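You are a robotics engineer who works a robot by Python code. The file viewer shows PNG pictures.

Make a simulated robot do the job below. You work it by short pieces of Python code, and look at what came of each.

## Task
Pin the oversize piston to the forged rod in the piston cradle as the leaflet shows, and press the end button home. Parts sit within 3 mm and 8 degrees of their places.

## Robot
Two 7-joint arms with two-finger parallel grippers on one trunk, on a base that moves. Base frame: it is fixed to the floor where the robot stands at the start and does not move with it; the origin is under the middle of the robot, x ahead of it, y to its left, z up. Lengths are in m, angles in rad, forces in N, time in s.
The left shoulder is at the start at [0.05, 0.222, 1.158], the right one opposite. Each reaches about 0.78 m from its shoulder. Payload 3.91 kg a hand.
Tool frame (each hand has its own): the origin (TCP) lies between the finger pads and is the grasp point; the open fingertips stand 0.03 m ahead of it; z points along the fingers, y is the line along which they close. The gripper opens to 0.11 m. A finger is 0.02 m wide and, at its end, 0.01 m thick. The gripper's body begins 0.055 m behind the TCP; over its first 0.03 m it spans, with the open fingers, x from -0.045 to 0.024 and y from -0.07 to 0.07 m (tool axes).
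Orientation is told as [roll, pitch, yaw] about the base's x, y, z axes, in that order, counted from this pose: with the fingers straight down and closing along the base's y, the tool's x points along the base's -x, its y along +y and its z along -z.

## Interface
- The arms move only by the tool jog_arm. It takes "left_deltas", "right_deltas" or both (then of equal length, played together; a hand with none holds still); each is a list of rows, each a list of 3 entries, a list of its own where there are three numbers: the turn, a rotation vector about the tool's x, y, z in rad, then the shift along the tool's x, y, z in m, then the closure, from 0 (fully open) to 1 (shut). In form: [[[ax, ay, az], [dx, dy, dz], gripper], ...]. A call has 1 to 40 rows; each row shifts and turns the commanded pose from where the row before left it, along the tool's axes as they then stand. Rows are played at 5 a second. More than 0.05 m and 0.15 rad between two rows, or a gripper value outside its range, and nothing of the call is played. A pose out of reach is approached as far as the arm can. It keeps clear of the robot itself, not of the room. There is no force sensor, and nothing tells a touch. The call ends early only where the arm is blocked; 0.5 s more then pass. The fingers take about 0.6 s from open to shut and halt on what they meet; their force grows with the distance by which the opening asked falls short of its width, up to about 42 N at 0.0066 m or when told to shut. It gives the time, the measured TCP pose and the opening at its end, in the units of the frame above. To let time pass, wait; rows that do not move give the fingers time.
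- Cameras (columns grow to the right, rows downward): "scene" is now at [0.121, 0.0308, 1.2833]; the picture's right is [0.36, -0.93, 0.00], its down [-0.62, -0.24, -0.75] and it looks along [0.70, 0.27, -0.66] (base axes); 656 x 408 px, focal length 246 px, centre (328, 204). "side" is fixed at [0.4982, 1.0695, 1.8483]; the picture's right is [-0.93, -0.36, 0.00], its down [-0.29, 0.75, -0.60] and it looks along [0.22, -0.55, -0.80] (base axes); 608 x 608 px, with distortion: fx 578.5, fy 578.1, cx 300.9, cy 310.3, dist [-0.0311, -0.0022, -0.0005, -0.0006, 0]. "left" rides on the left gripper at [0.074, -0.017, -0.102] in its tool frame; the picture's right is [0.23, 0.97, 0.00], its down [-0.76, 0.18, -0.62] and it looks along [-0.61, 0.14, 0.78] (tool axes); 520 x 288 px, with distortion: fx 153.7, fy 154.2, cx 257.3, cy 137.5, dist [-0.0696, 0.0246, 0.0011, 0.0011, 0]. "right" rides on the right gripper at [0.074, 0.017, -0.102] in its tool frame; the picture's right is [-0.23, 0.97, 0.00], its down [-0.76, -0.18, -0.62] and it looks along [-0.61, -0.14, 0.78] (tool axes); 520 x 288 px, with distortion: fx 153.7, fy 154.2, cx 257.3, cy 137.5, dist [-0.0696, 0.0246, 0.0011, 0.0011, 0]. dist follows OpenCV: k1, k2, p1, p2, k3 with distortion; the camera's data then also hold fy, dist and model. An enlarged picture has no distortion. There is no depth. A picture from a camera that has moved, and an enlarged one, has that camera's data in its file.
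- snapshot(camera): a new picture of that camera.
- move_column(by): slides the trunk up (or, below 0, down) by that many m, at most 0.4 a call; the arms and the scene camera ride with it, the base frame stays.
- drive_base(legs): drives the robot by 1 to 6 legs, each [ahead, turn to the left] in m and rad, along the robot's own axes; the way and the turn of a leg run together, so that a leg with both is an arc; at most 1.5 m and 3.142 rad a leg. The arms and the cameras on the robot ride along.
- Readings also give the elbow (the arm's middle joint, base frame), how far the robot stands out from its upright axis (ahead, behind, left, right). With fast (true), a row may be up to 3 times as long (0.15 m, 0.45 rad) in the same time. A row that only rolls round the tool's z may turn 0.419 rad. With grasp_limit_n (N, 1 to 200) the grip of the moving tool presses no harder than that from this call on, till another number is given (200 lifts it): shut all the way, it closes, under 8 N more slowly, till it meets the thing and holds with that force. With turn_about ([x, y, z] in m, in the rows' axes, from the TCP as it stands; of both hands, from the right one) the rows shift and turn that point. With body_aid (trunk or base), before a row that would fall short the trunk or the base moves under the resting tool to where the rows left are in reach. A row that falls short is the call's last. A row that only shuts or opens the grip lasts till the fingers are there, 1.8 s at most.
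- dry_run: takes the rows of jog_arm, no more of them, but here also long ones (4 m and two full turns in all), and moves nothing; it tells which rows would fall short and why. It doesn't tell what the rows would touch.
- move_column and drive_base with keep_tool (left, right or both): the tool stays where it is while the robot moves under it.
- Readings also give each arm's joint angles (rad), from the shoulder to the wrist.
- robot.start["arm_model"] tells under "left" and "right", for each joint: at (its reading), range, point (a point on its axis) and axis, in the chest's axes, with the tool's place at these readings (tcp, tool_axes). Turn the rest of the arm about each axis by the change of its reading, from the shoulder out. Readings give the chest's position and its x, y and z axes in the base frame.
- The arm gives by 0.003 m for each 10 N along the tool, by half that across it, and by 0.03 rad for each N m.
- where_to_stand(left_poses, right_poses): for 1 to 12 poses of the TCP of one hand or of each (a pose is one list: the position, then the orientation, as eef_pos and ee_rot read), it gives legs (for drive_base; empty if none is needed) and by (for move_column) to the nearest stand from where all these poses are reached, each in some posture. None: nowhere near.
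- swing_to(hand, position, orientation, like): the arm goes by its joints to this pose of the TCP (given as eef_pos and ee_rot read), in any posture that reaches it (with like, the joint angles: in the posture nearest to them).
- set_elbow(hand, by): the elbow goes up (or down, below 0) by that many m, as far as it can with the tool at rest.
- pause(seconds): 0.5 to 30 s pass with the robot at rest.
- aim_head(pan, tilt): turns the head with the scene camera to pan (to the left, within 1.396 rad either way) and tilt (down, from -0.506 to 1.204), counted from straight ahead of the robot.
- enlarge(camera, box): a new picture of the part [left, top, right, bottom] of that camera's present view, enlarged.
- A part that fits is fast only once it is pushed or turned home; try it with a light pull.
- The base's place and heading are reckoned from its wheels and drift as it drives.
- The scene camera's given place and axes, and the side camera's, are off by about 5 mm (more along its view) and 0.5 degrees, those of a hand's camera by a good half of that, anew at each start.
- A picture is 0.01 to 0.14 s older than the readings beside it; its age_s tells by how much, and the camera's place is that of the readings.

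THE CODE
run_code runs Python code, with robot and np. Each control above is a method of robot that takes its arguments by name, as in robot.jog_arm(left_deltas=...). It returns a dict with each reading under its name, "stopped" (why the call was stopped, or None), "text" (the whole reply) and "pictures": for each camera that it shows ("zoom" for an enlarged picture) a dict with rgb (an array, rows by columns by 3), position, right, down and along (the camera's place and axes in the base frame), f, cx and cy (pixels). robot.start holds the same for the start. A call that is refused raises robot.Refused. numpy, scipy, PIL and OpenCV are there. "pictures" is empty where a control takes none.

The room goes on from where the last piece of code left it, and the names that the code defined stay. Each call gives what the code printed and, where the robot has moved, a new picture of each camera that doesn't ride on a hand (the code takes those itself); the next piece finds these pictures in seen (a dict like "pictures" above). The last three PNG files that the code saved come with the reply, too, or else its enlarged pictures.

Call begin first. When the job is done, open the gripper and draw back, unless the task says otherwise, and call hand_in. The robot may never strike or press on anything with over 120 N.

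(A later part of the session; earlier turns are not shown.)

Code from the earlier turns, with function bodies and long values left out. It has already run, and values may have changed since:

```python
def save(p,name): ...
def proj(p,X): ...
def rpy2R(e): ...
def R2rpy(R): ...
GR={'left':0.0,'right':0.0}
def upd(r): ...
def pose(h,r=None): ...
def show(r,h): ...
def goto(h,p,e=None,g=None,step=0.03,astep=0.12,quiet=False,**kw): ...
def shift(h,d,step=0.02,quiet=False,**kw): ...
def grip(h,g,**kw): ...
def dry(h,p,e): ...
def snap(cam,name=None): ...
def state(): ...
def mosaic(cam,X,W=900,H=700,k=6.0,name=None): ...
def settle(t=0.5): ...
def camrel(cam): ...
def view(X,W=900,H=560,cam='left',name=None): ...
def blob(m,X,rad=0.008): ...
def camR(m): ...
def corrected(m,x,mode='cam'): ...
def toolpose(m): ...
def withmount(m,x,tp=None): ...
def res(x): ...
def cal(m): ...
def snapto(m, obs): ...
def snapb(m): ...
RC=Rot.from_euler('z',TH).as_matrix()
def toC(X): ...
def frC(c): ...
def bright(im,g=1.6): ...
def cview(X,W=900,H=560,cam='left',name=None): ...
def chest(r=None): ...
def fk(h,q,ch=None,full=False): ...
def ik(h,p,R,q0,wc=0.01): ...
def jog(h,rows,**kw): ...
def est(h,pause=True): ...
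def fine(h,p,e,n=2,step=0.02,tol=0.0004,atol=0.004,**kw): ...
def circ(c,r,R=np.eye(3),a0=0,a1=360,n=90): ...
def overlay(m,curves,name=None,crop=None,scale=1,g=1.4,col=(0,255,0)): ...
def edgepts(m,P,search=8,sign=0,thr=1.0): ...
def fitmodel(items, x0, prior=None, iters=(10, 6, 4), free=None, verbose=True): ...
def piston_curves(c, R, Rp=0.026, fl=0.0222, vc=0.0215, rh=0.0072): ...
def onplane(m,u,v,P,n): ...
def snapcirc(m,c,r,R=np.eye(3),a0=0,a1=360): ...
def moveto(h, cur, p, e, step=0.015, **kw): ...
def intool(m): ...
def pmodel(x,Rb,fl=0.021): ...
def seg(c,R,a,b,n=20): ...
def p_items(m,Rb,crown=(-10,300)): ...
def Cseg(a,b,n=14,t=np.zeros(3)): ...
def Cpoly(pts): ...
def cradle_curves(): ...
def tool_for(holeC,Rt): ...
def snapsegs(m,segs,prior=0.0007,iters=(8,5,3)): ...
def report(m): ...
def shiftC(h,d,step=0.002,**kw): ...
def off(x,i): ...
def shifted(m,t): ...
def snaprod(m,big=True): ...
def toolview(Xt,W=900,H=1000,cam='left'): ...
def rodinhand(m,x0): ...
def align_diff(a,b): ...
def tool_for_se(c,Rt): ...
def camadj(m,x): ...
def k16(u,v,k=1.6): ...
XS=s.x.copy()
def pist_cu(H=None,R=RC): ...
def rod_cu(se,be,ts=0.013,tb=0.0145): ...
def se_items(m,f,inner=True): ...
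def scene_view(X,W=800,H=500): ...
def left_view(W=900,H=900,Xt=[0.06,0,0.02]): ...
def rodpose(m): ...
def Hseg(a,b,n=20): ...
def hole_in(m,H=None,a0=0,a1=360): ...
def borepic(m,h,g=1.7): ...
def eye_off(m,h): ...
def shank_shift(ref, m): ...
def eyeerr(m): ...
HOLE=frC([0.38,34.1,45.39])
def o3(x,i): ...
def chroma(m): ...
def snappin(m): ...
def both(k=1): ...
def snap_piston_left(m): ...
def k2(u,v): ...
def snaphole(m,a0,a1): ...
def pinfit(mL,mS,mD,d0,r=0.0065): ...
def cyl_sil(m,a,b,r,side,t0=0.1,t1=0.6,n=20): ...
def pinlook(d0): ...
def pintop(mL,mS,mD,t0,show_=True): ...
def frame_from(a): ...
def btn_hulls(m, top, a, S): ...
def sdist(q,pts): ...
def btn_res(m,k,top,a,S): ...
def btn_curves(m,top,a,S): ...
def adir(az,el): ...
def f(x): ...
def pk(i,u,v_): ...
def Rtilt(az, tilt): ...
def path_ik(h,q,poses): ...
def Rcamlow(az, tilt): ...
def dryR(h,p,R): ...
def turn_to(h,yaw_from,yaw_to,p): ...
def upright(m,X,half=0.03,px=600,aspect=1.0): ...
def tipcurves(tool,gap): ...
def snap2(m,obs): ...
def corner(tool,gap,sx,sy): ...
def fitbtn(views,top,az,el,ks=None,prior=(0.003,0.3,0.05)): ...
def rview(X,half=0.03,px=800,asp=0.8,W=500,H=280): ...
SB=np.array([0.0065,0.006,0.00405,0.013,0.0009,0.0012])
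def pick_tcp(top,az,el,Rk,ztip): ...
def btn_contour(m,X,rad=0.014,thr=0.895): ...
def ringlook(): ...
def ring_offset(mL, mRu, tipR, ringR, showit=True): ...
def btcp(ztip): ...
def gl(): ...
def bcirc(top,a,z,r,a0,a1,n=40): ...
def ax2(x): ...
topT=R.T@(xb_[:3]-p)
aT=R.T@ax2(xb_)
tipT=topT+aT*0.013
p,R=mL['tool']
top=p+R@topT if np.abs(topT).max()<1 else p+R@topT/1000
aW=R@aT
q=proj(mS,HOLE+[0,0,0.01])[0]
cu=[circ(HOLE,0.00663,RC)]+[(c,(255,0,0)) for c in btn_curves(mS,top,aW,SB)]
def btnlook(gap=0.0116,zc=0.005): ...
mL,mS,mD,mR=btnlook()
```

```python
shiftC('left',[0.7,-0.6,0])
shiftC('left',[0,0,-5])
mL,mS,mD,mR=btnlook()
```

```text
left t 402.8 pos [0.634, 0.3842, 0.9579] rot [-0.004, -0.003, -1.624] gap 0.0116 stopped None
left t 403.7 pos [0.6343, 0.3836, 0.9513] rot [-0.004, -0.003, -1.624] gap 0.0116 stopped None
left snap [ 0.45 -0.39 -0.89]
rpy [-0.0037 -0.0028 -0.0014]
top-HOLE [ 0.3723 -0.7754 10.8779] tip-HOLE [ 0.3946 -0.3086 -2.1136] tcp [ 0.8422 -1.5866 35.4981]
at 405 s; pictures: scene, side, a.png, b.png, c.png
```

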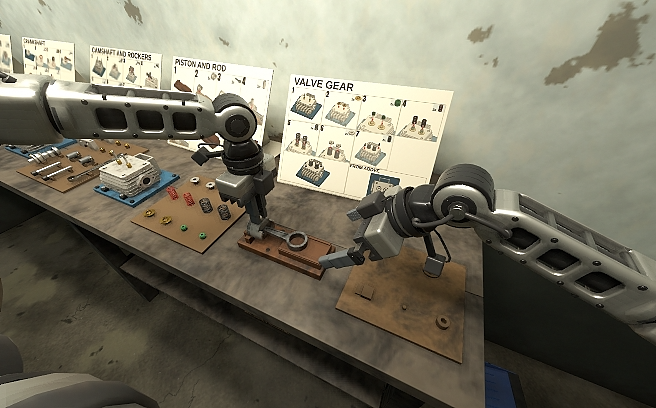

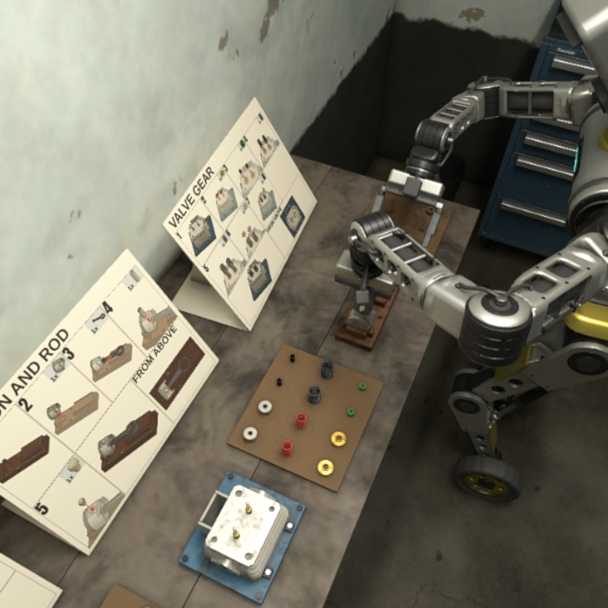

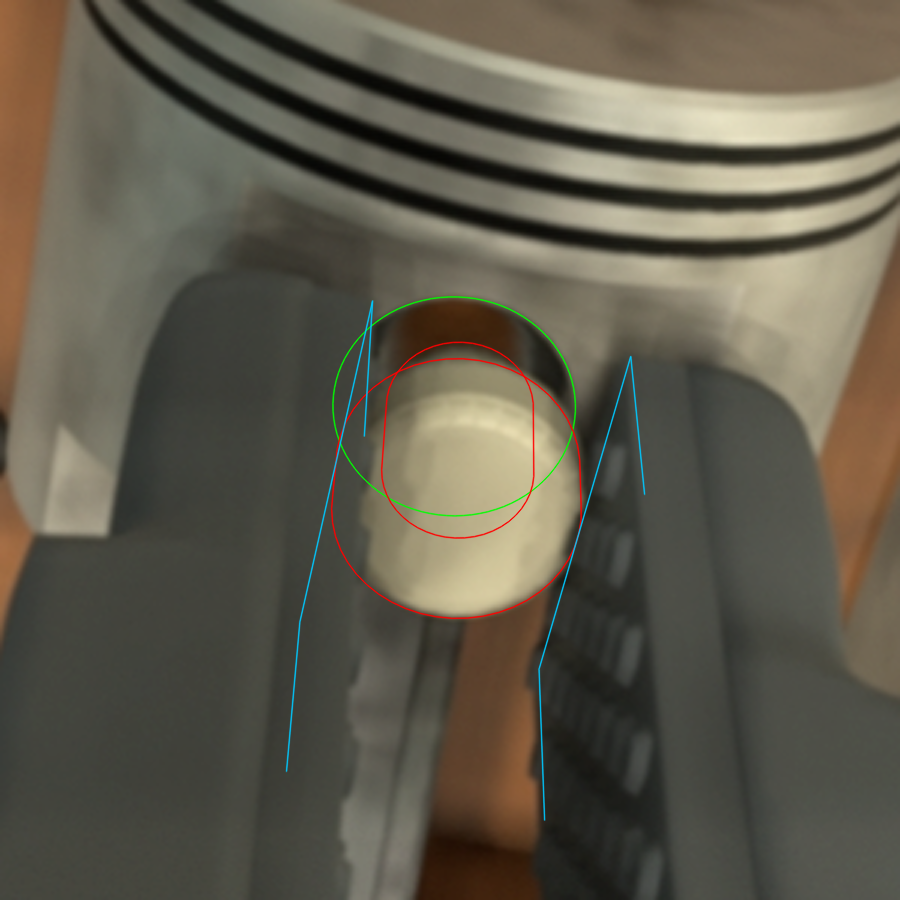

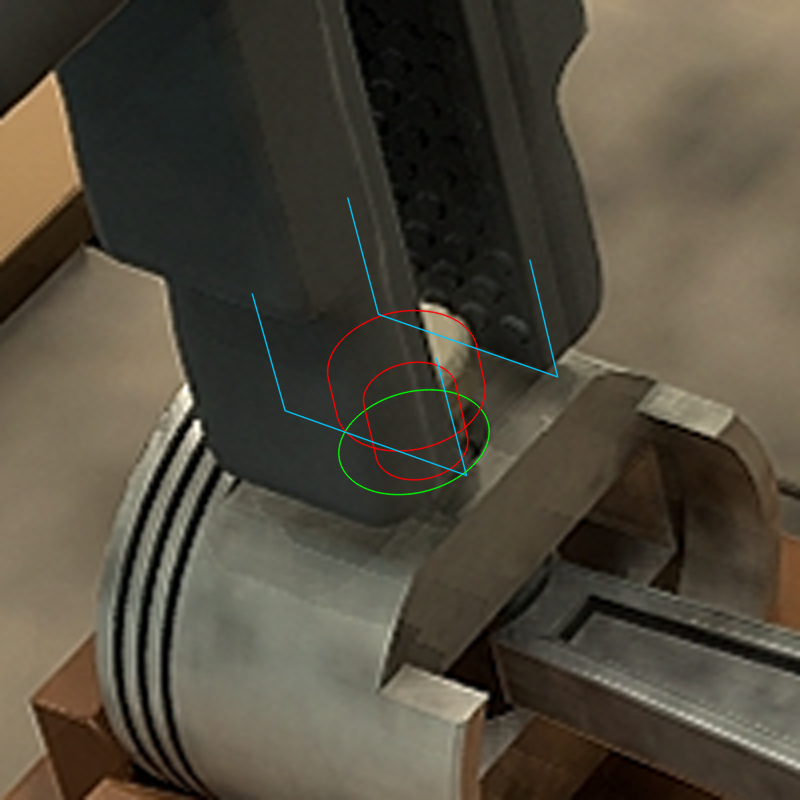

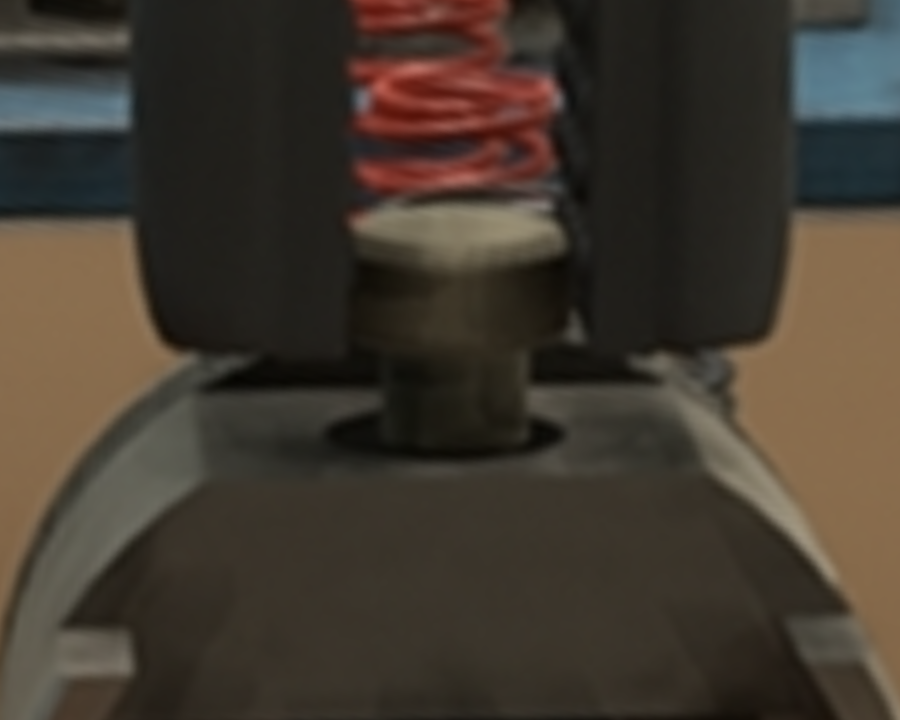

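```python
shiftC('left',[-0.2,0.05,0])
shiftC('left',[0,0,-3.5],step=0.001)
mL,mS,mD,mR=btnlook()
```

```text
left t 405.0 pos [0.6342, 0.3835, 0.9515] rot [-0.004, -0.003, -1.624] gap 0.0116 stopped None
left t 406.2 pos [0.6351, 0.3846, 0.9501] rot [-0.004, -0.003, -1.624] gap 0.0116 stopped None
left snap [-0.5   0.18 -0.75]
rpy [-0.0038 -0.0033 -0.0017]
top-HOLE [ 0.5395 -0.7197  7.6593] tip-HOLE [ 0.5609 -0.2598 -5.3326] tcp [ 1.011  -1.5177 32.2798]
at 407 s; pictures: scene, side, a.png, b.png, c.png
```

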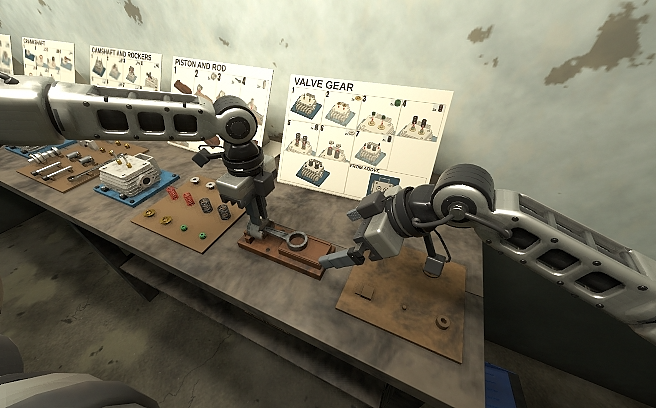

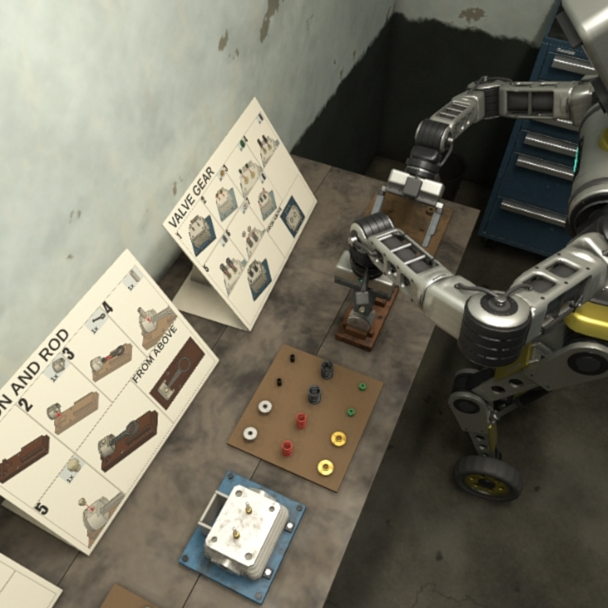

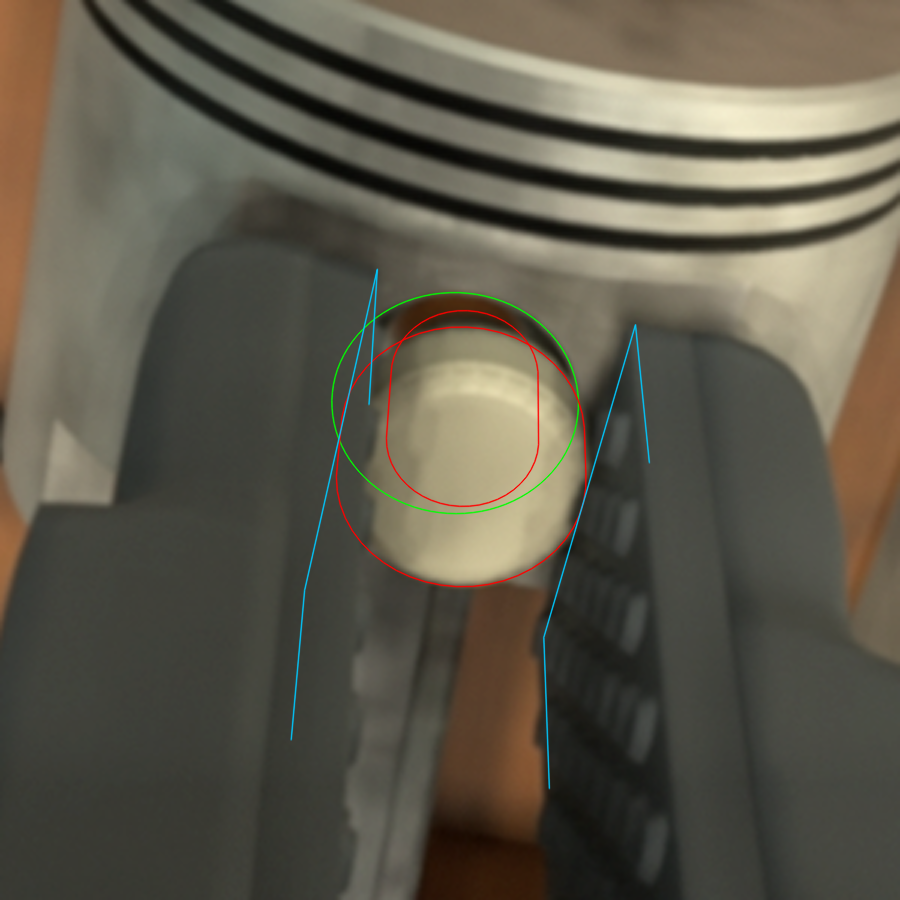

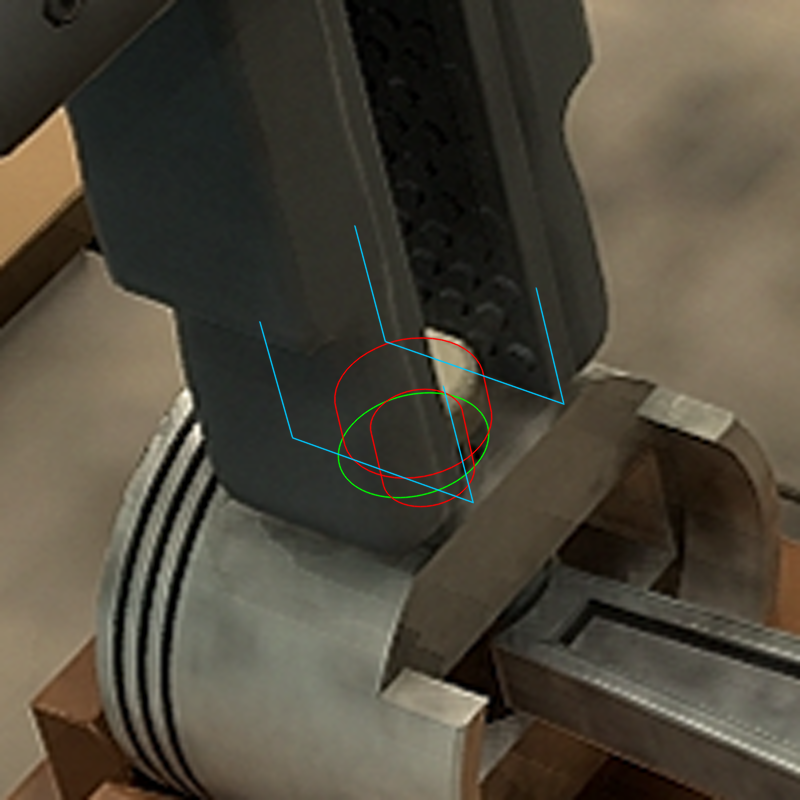

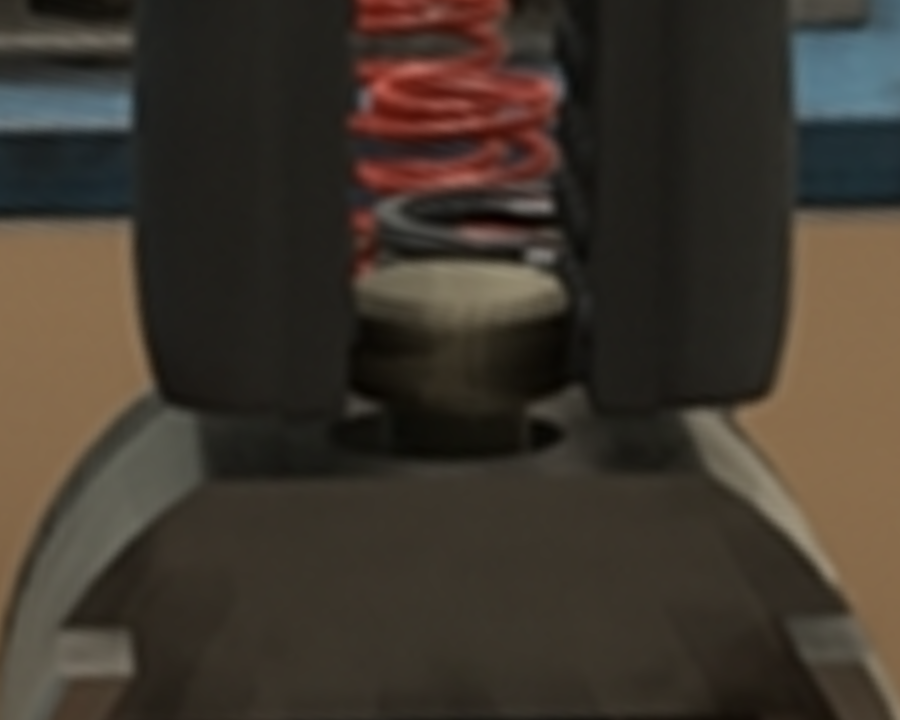

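```python
shiftC('left',[-0.45,0.25,0])
mL,mS,mD,mR=btnlook()
```

```text
left t 407.8 pos [0.634, 0.3842, 0.9495] rot [-0.004, -0.003, -1.624] gap 0.0116 stopped None
left snap [ 0.05  0.22 -0.84]
rpy [-0.0035 -0.0027 -0.0014]
top-HOLE [-0.167  -0.5865  7.4318] tip-HOLE [-0.1421 -0.1188 -5.5598] tcp [ 0.298  -1.3992 32.052 ]
at 409 s; pictures: scene, side, a.png, b.png, c.png
```

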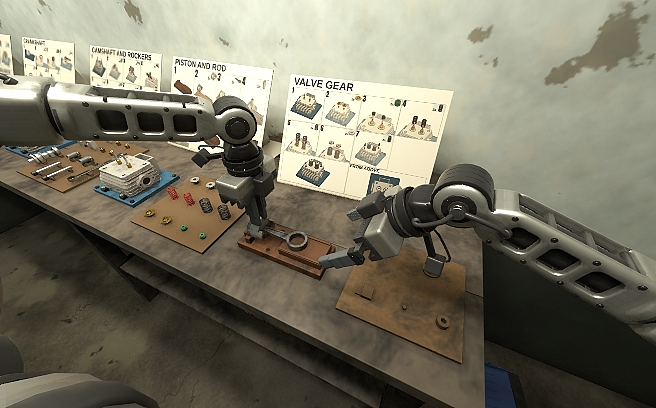

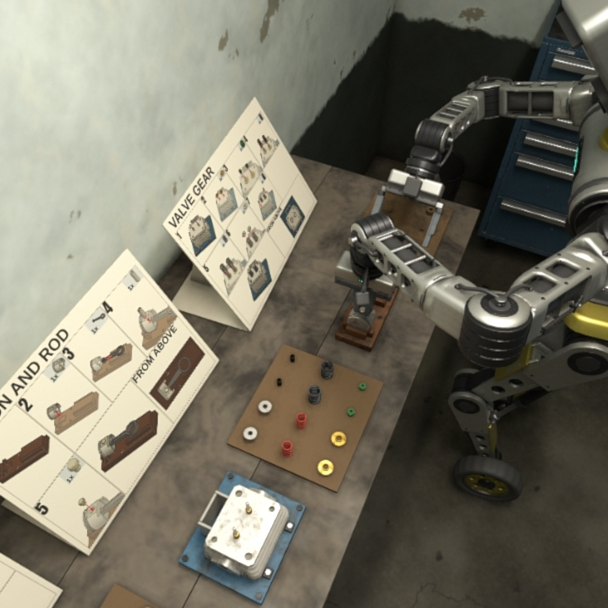

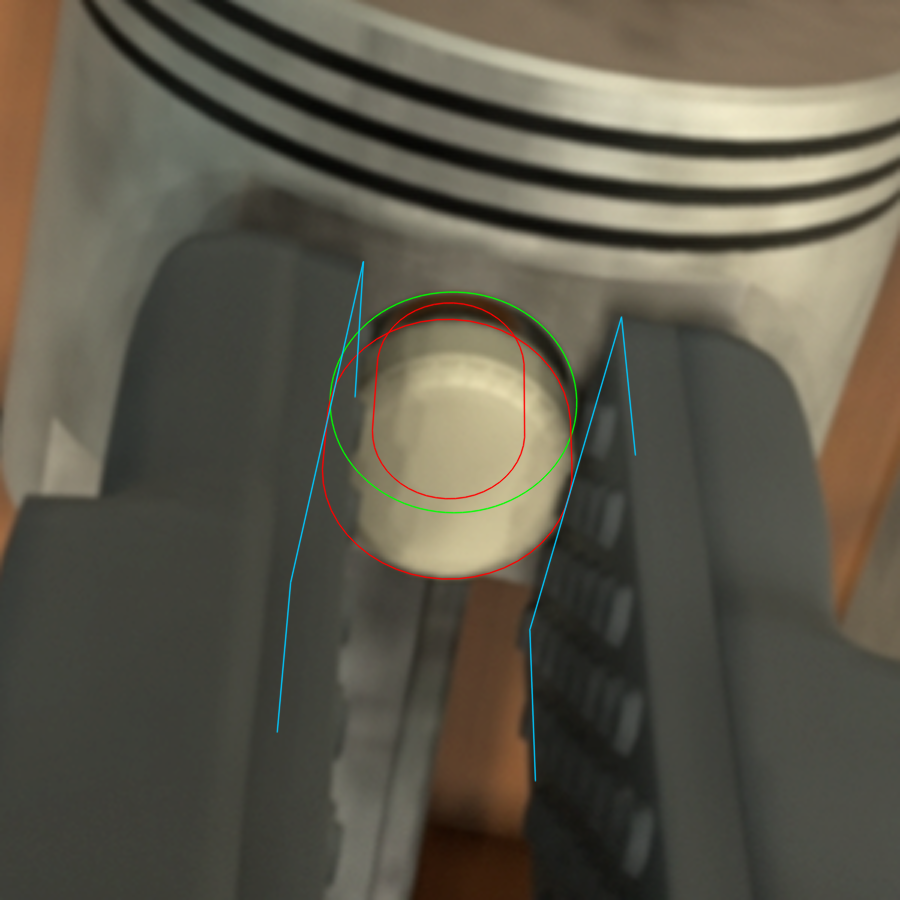

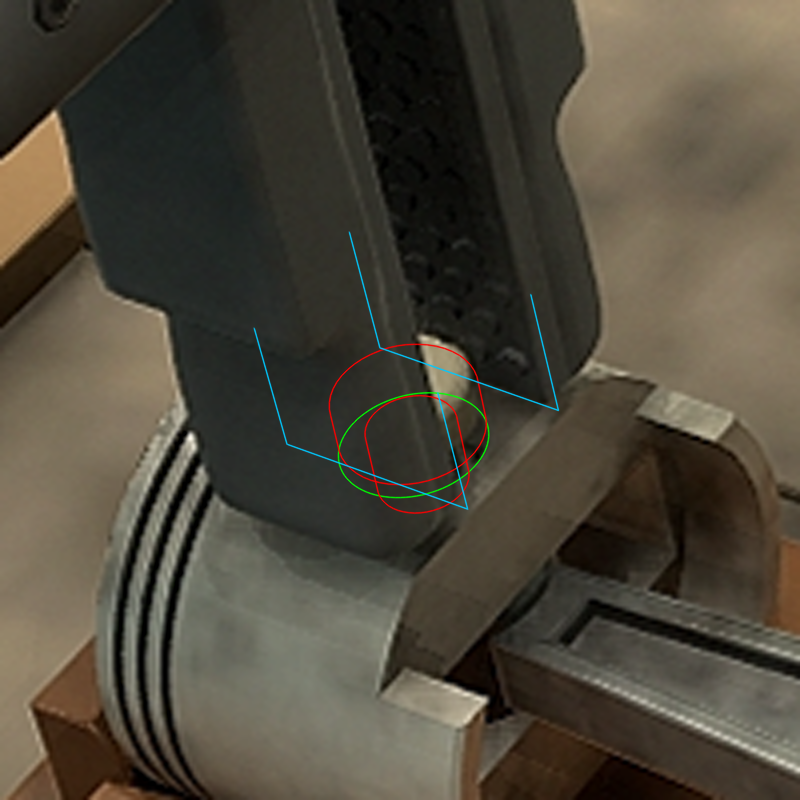

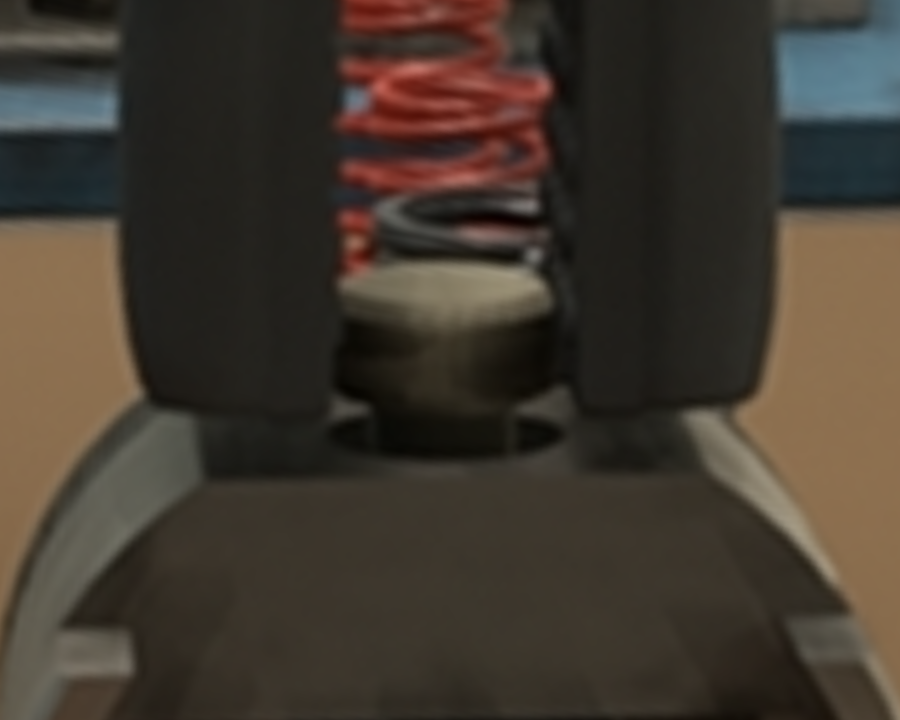

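```python
shiftC('left',[0,0,-2.3],step=0.0008)
mL,mS,mD,mR=btnlook()
```

```text
left t 409.6 pos [0.6336, 0.384, 0.9473] rot [-0.004, -0.003, -1.624] gap 0.0116 stopped None
left snap [ 0.47 -0.36 -0.05]
rpy [-0.0037 -0.0031 -0.0027]
top-HOLE [ 0.1269 -1.2642  5.5395] tip-HOLE [ 0.1506 -0.8012 -7.4522] tcp [ 0.5943 -2.0687 30.1599]
at 411 s; pictures: scene, side, a.png, b.png, c.png
```

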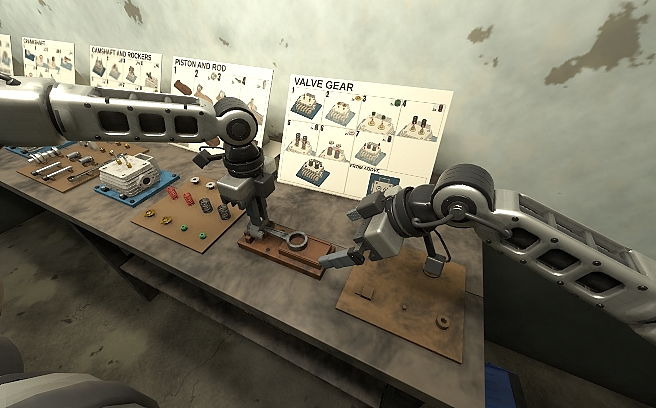

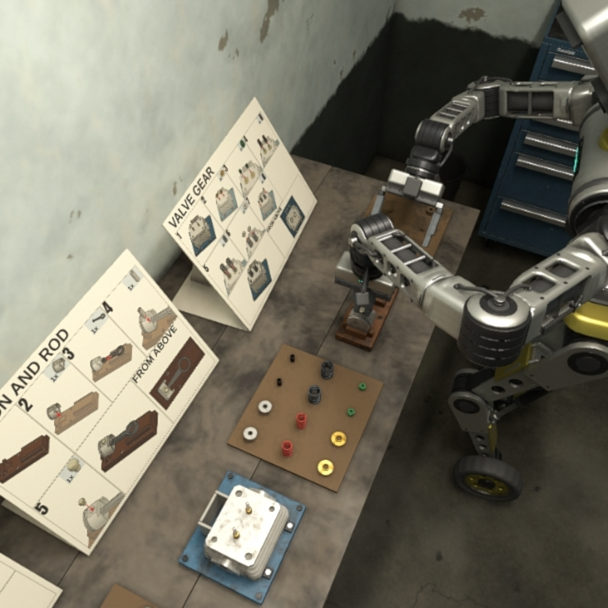

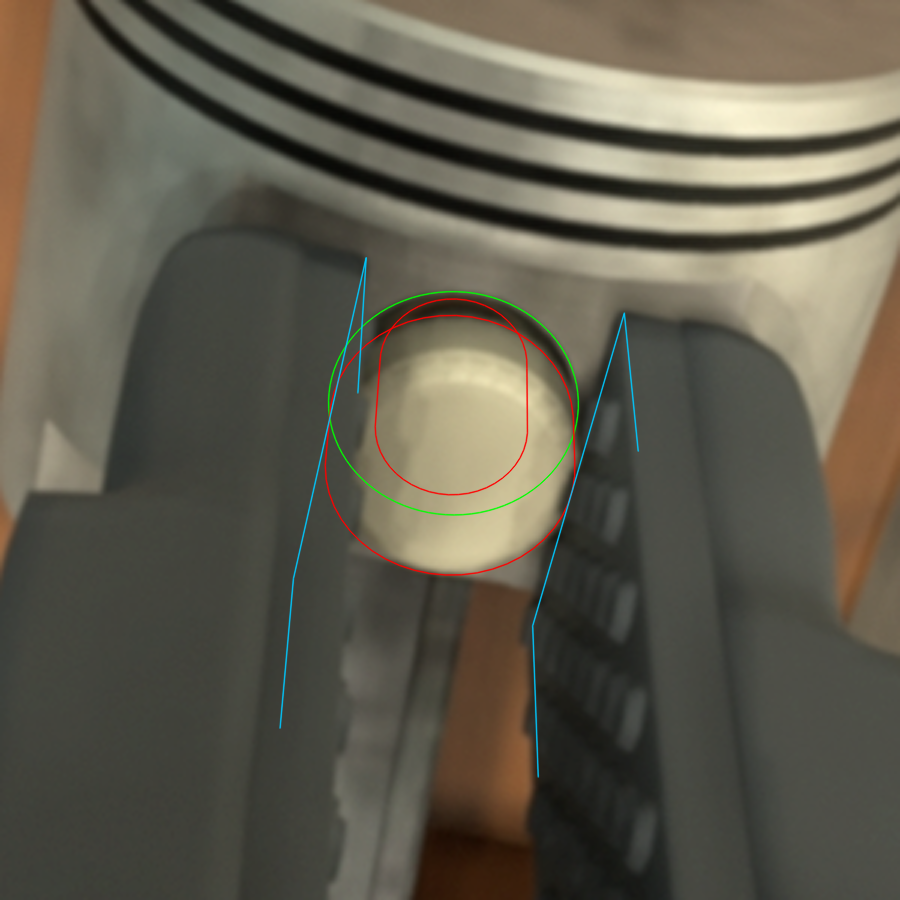

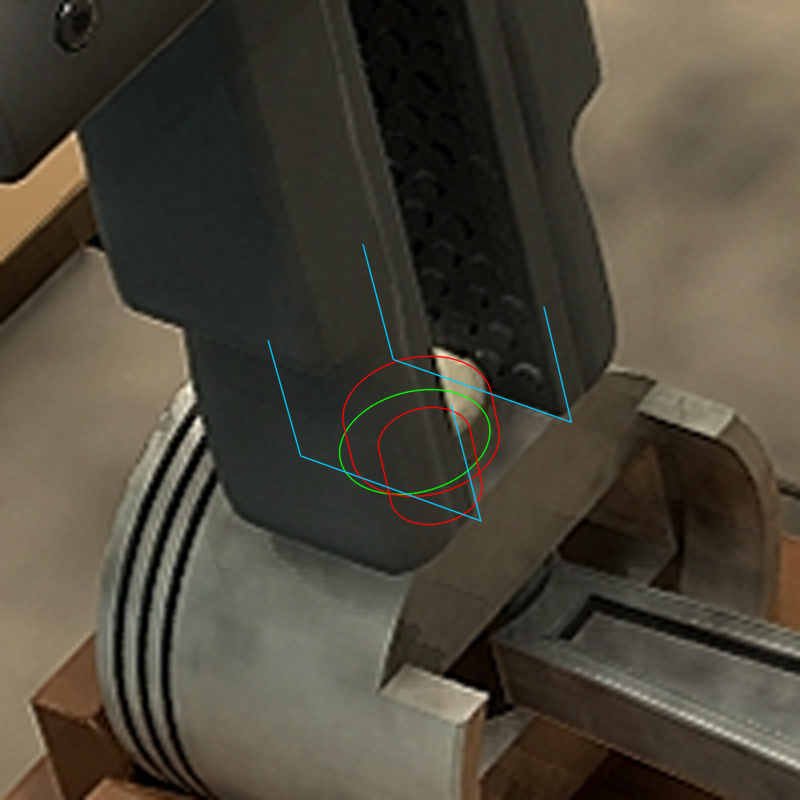

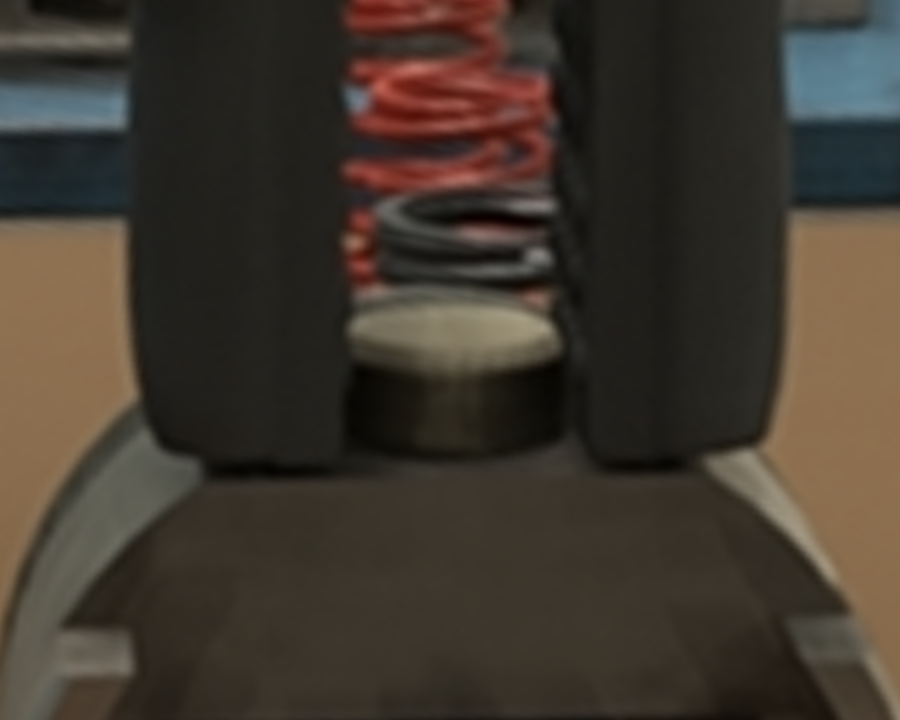

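```python
shiftC('left',[-0.1,0.55,0])
mL,mS,mD,mR=btnlook()
```

```text
left t 411.0 pos [0.6342, 0.3856, 0.9474] rot [-0.004, -0.003, -1.624] gap 0.0116 stopped None
left snap [-0.03 -0.26 -0.19]
rpy [-0.0033 -0.0035 -0.0022]
top-HOLE [-0.2997 -0.2365  5.9903] tip-HOLE [-0.2722  0.2206 -7.0017] tcp [ 0.1602 -1.0296 30.6112]
at 412 s; pictures: scene, side, a.png, b.png, c.png
```

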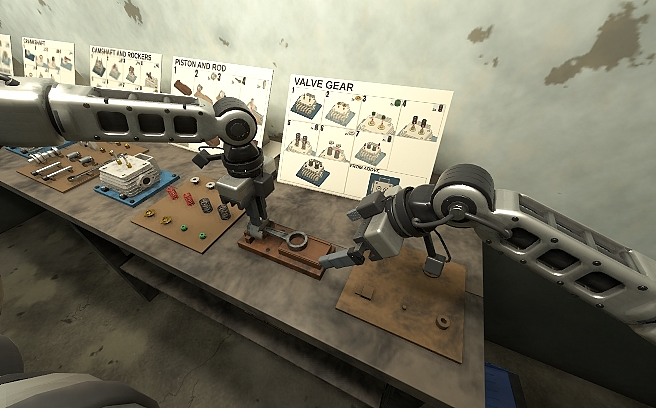

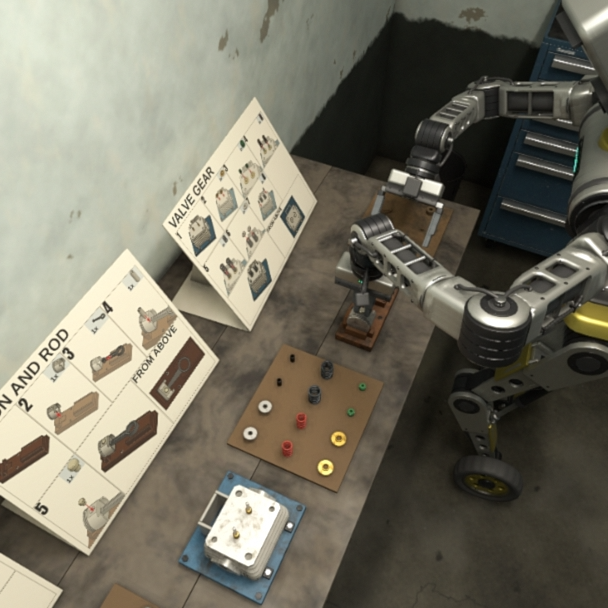

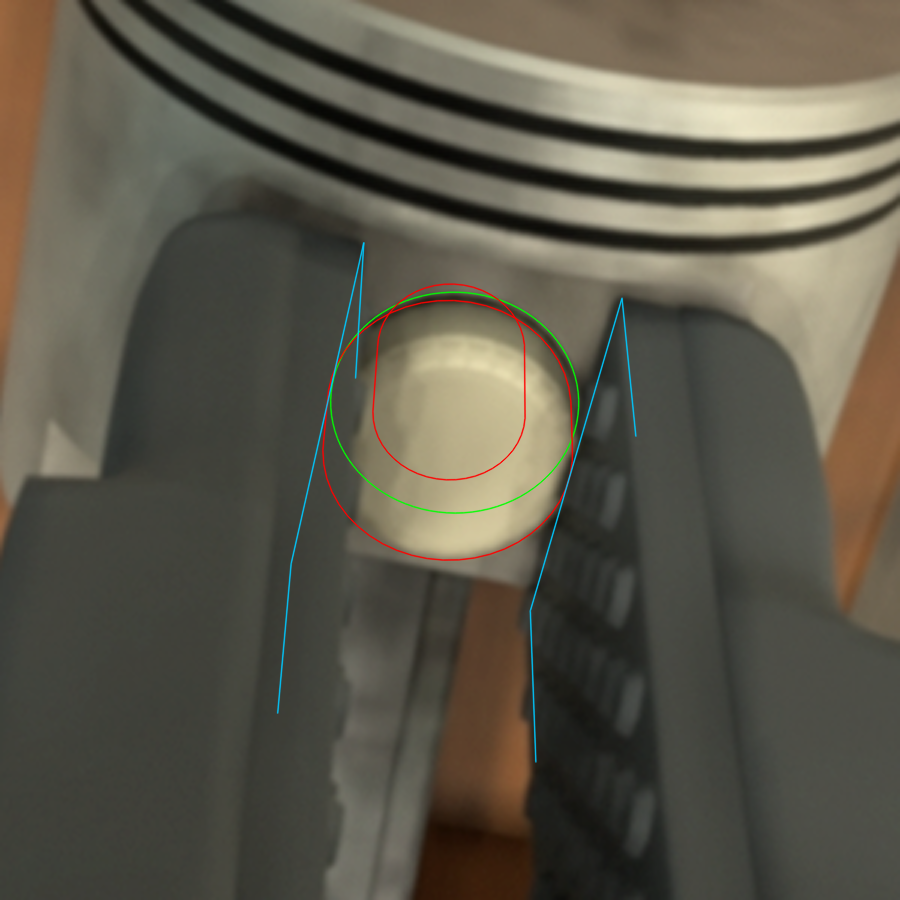

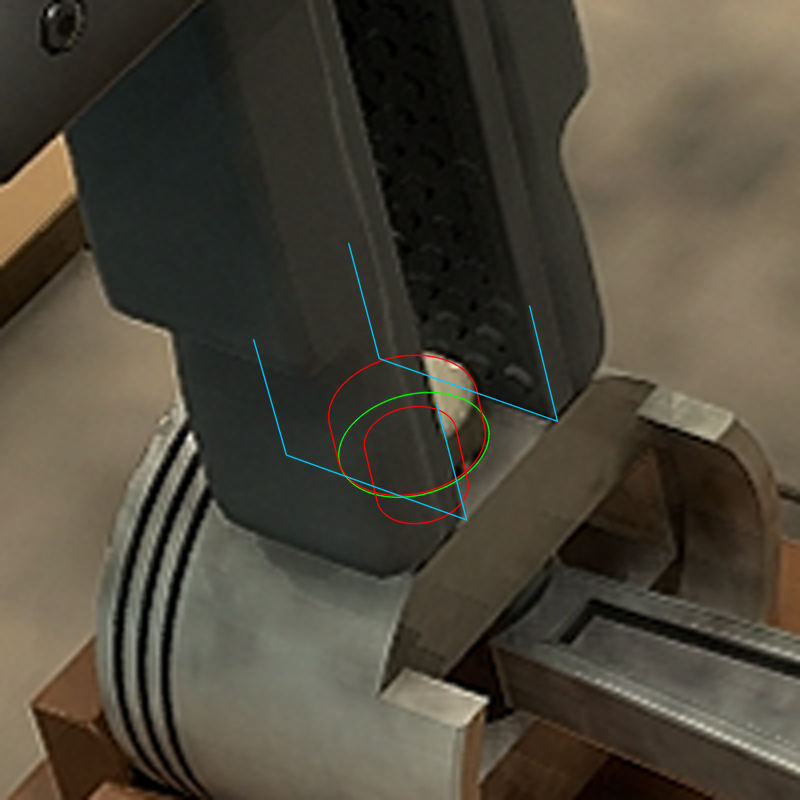

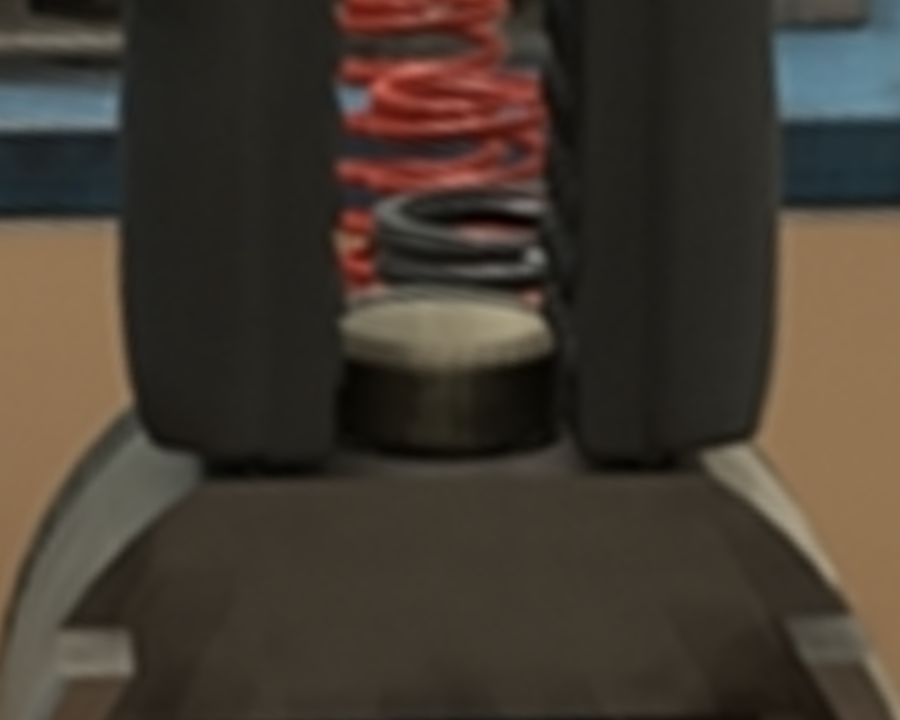

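```python
grip('left',0.82)
settle()
mR=rview(HOLE+[0,0,0.005],half=0.025,px=900); save(mR,'a.png')
shiftC('left',[0,0,20],step=0.005)
mL=toolview([0,0,0.045],500,560); mL=snap_piston_left(mL)
q=proj(mL,HOLE)[0]
overlay(mL,[],'b.png',crop=[q[0]-150,q[1]-150,q[0]+150,q[1]+150],scale=3)
mR=rview(HOLE+[0,0,0.005],half=0.025,px=900); save(mR,'c.png')
```

```text
left t 412.6 pos [0.6342, 0.3856, 0.9475] rot [-0.004, -0.003, -1.624] gap 0.0194 stopped None
left t 415.1 pos [0.6339, 0.3842, 0.9668] rot [-0.004, -0.003, -1.624] gap 0.0194 stopped None
left snap [ 1.04 -0.99 -3.6 ]
at 416 s; pictures: scene, side, a.png, b.png, c.png
```

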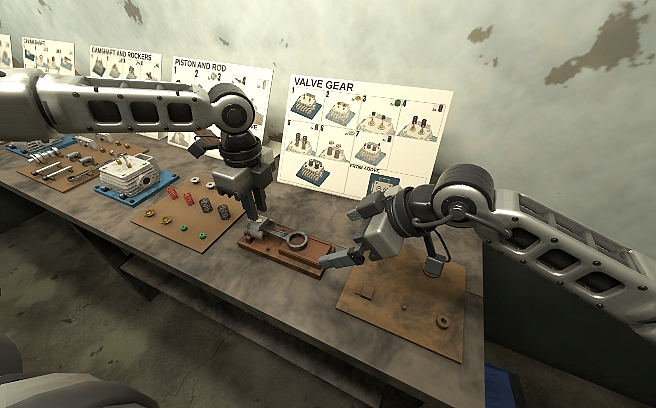

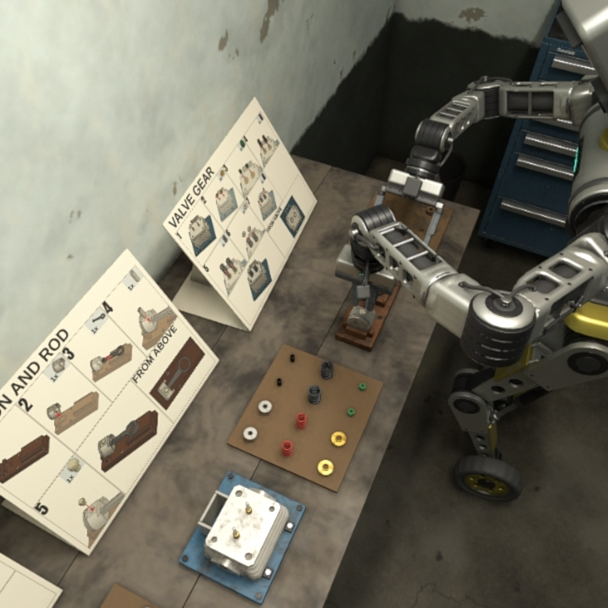

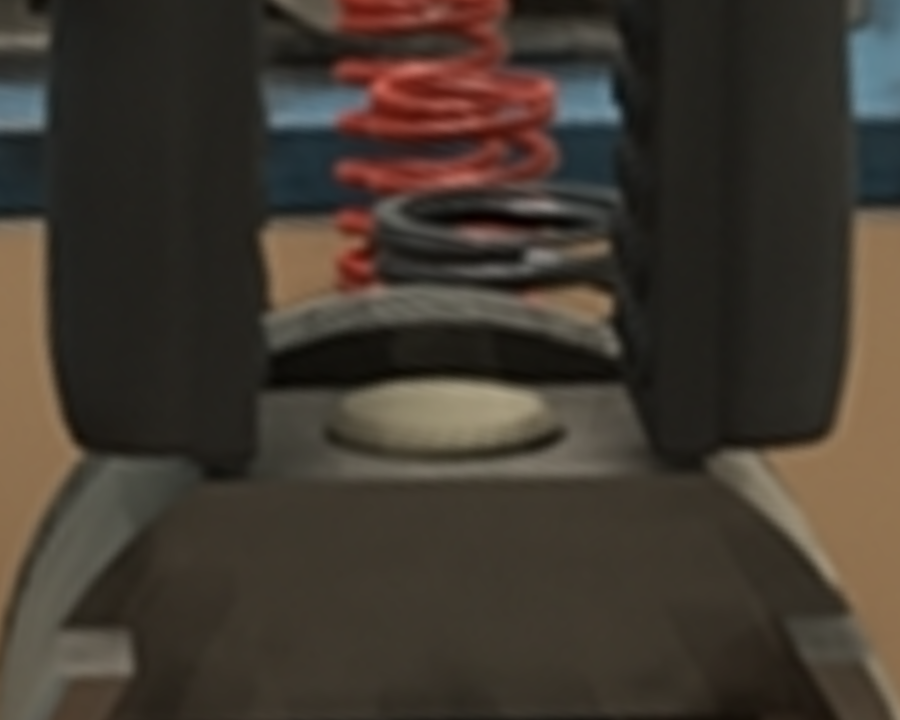

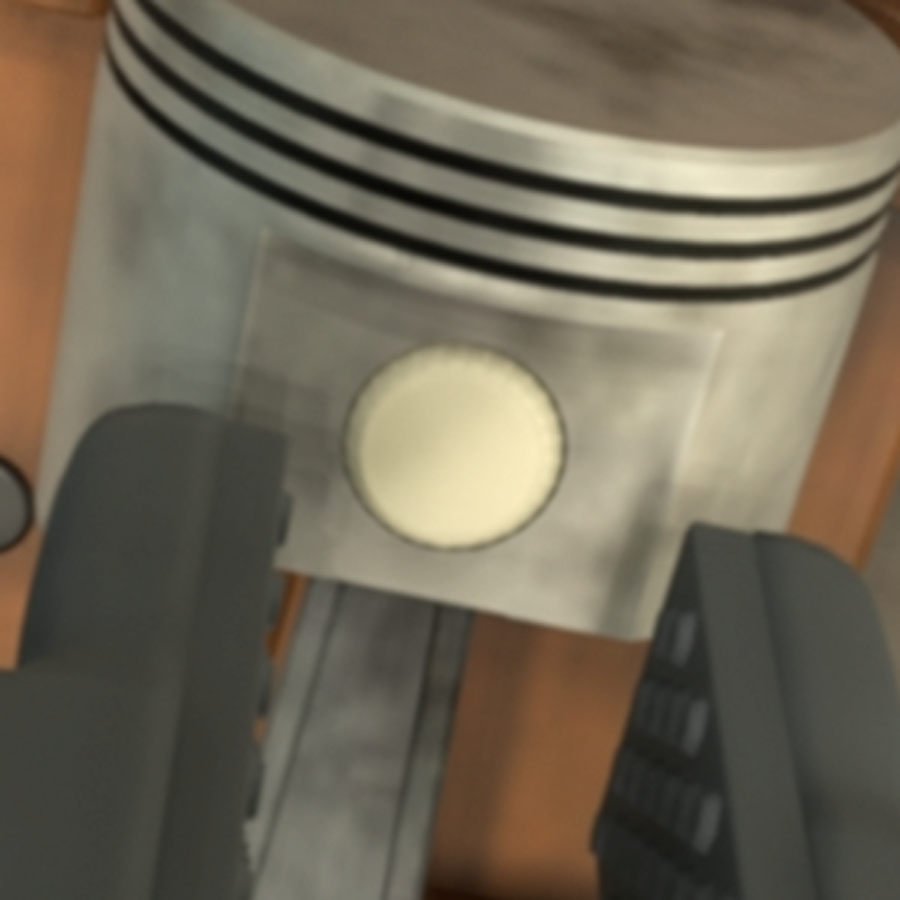

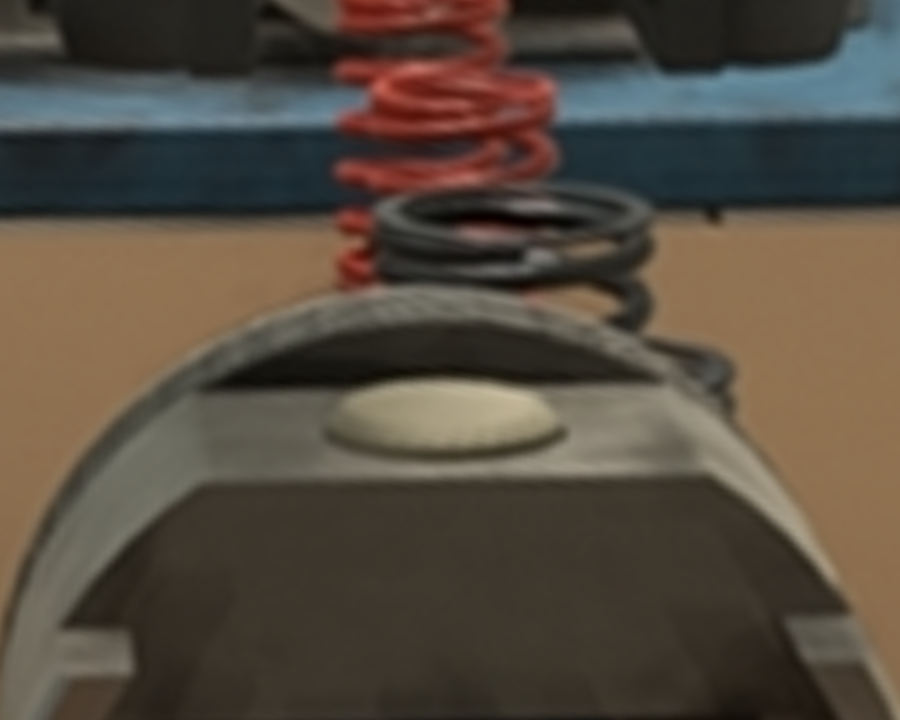

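```python
mR0=mR
mS0=camadj(mosaic('scene',HOLE+[0,0,0.005],500,380),XS)
grip('left',1.0,grasp_limit_n=20)
shiftC('left',[0,-1.2,-16],step=0.004)
settle()
mR=rview(HOLE+[0,0,0.005],half=0.025,px=900); save(mR,'c.png')
mL=toolview([0,0,0.045],500,560)
q=proj(mL,HOLE)[0]
overlay(mL,[],'a.png',crop=[q[0]-150,q[1]-150,q[0]+150,q[1]+150],scale=3)
mS=camadj(mosaic('scene',HOLE+[0,0,0.005],500,380),XS)
q=proj(mS,HOLE)[0]
overlay(mS,[],'b.png',crop=[q[0]-100,q[1]-100,q[0]+100,q[1]+100],scale=4)
print(toC(pose('left')[0])-toC(HOLE))
```

```text
left t 417.2 pos [0.6338, 0.3841, 0.9668] rot [-0.004, -0.003, -1.624] gap 0.0 stopped None
left t 418.5 pos [0.634, 0.3854, 0.9505] rot [-0.004, -0.003, -1.624] gap 0.0 stopped None
[-0.1745 -0.4356 34.4231]
at 420 s; pictures: scene, side, c.png, a.png, b.png
```

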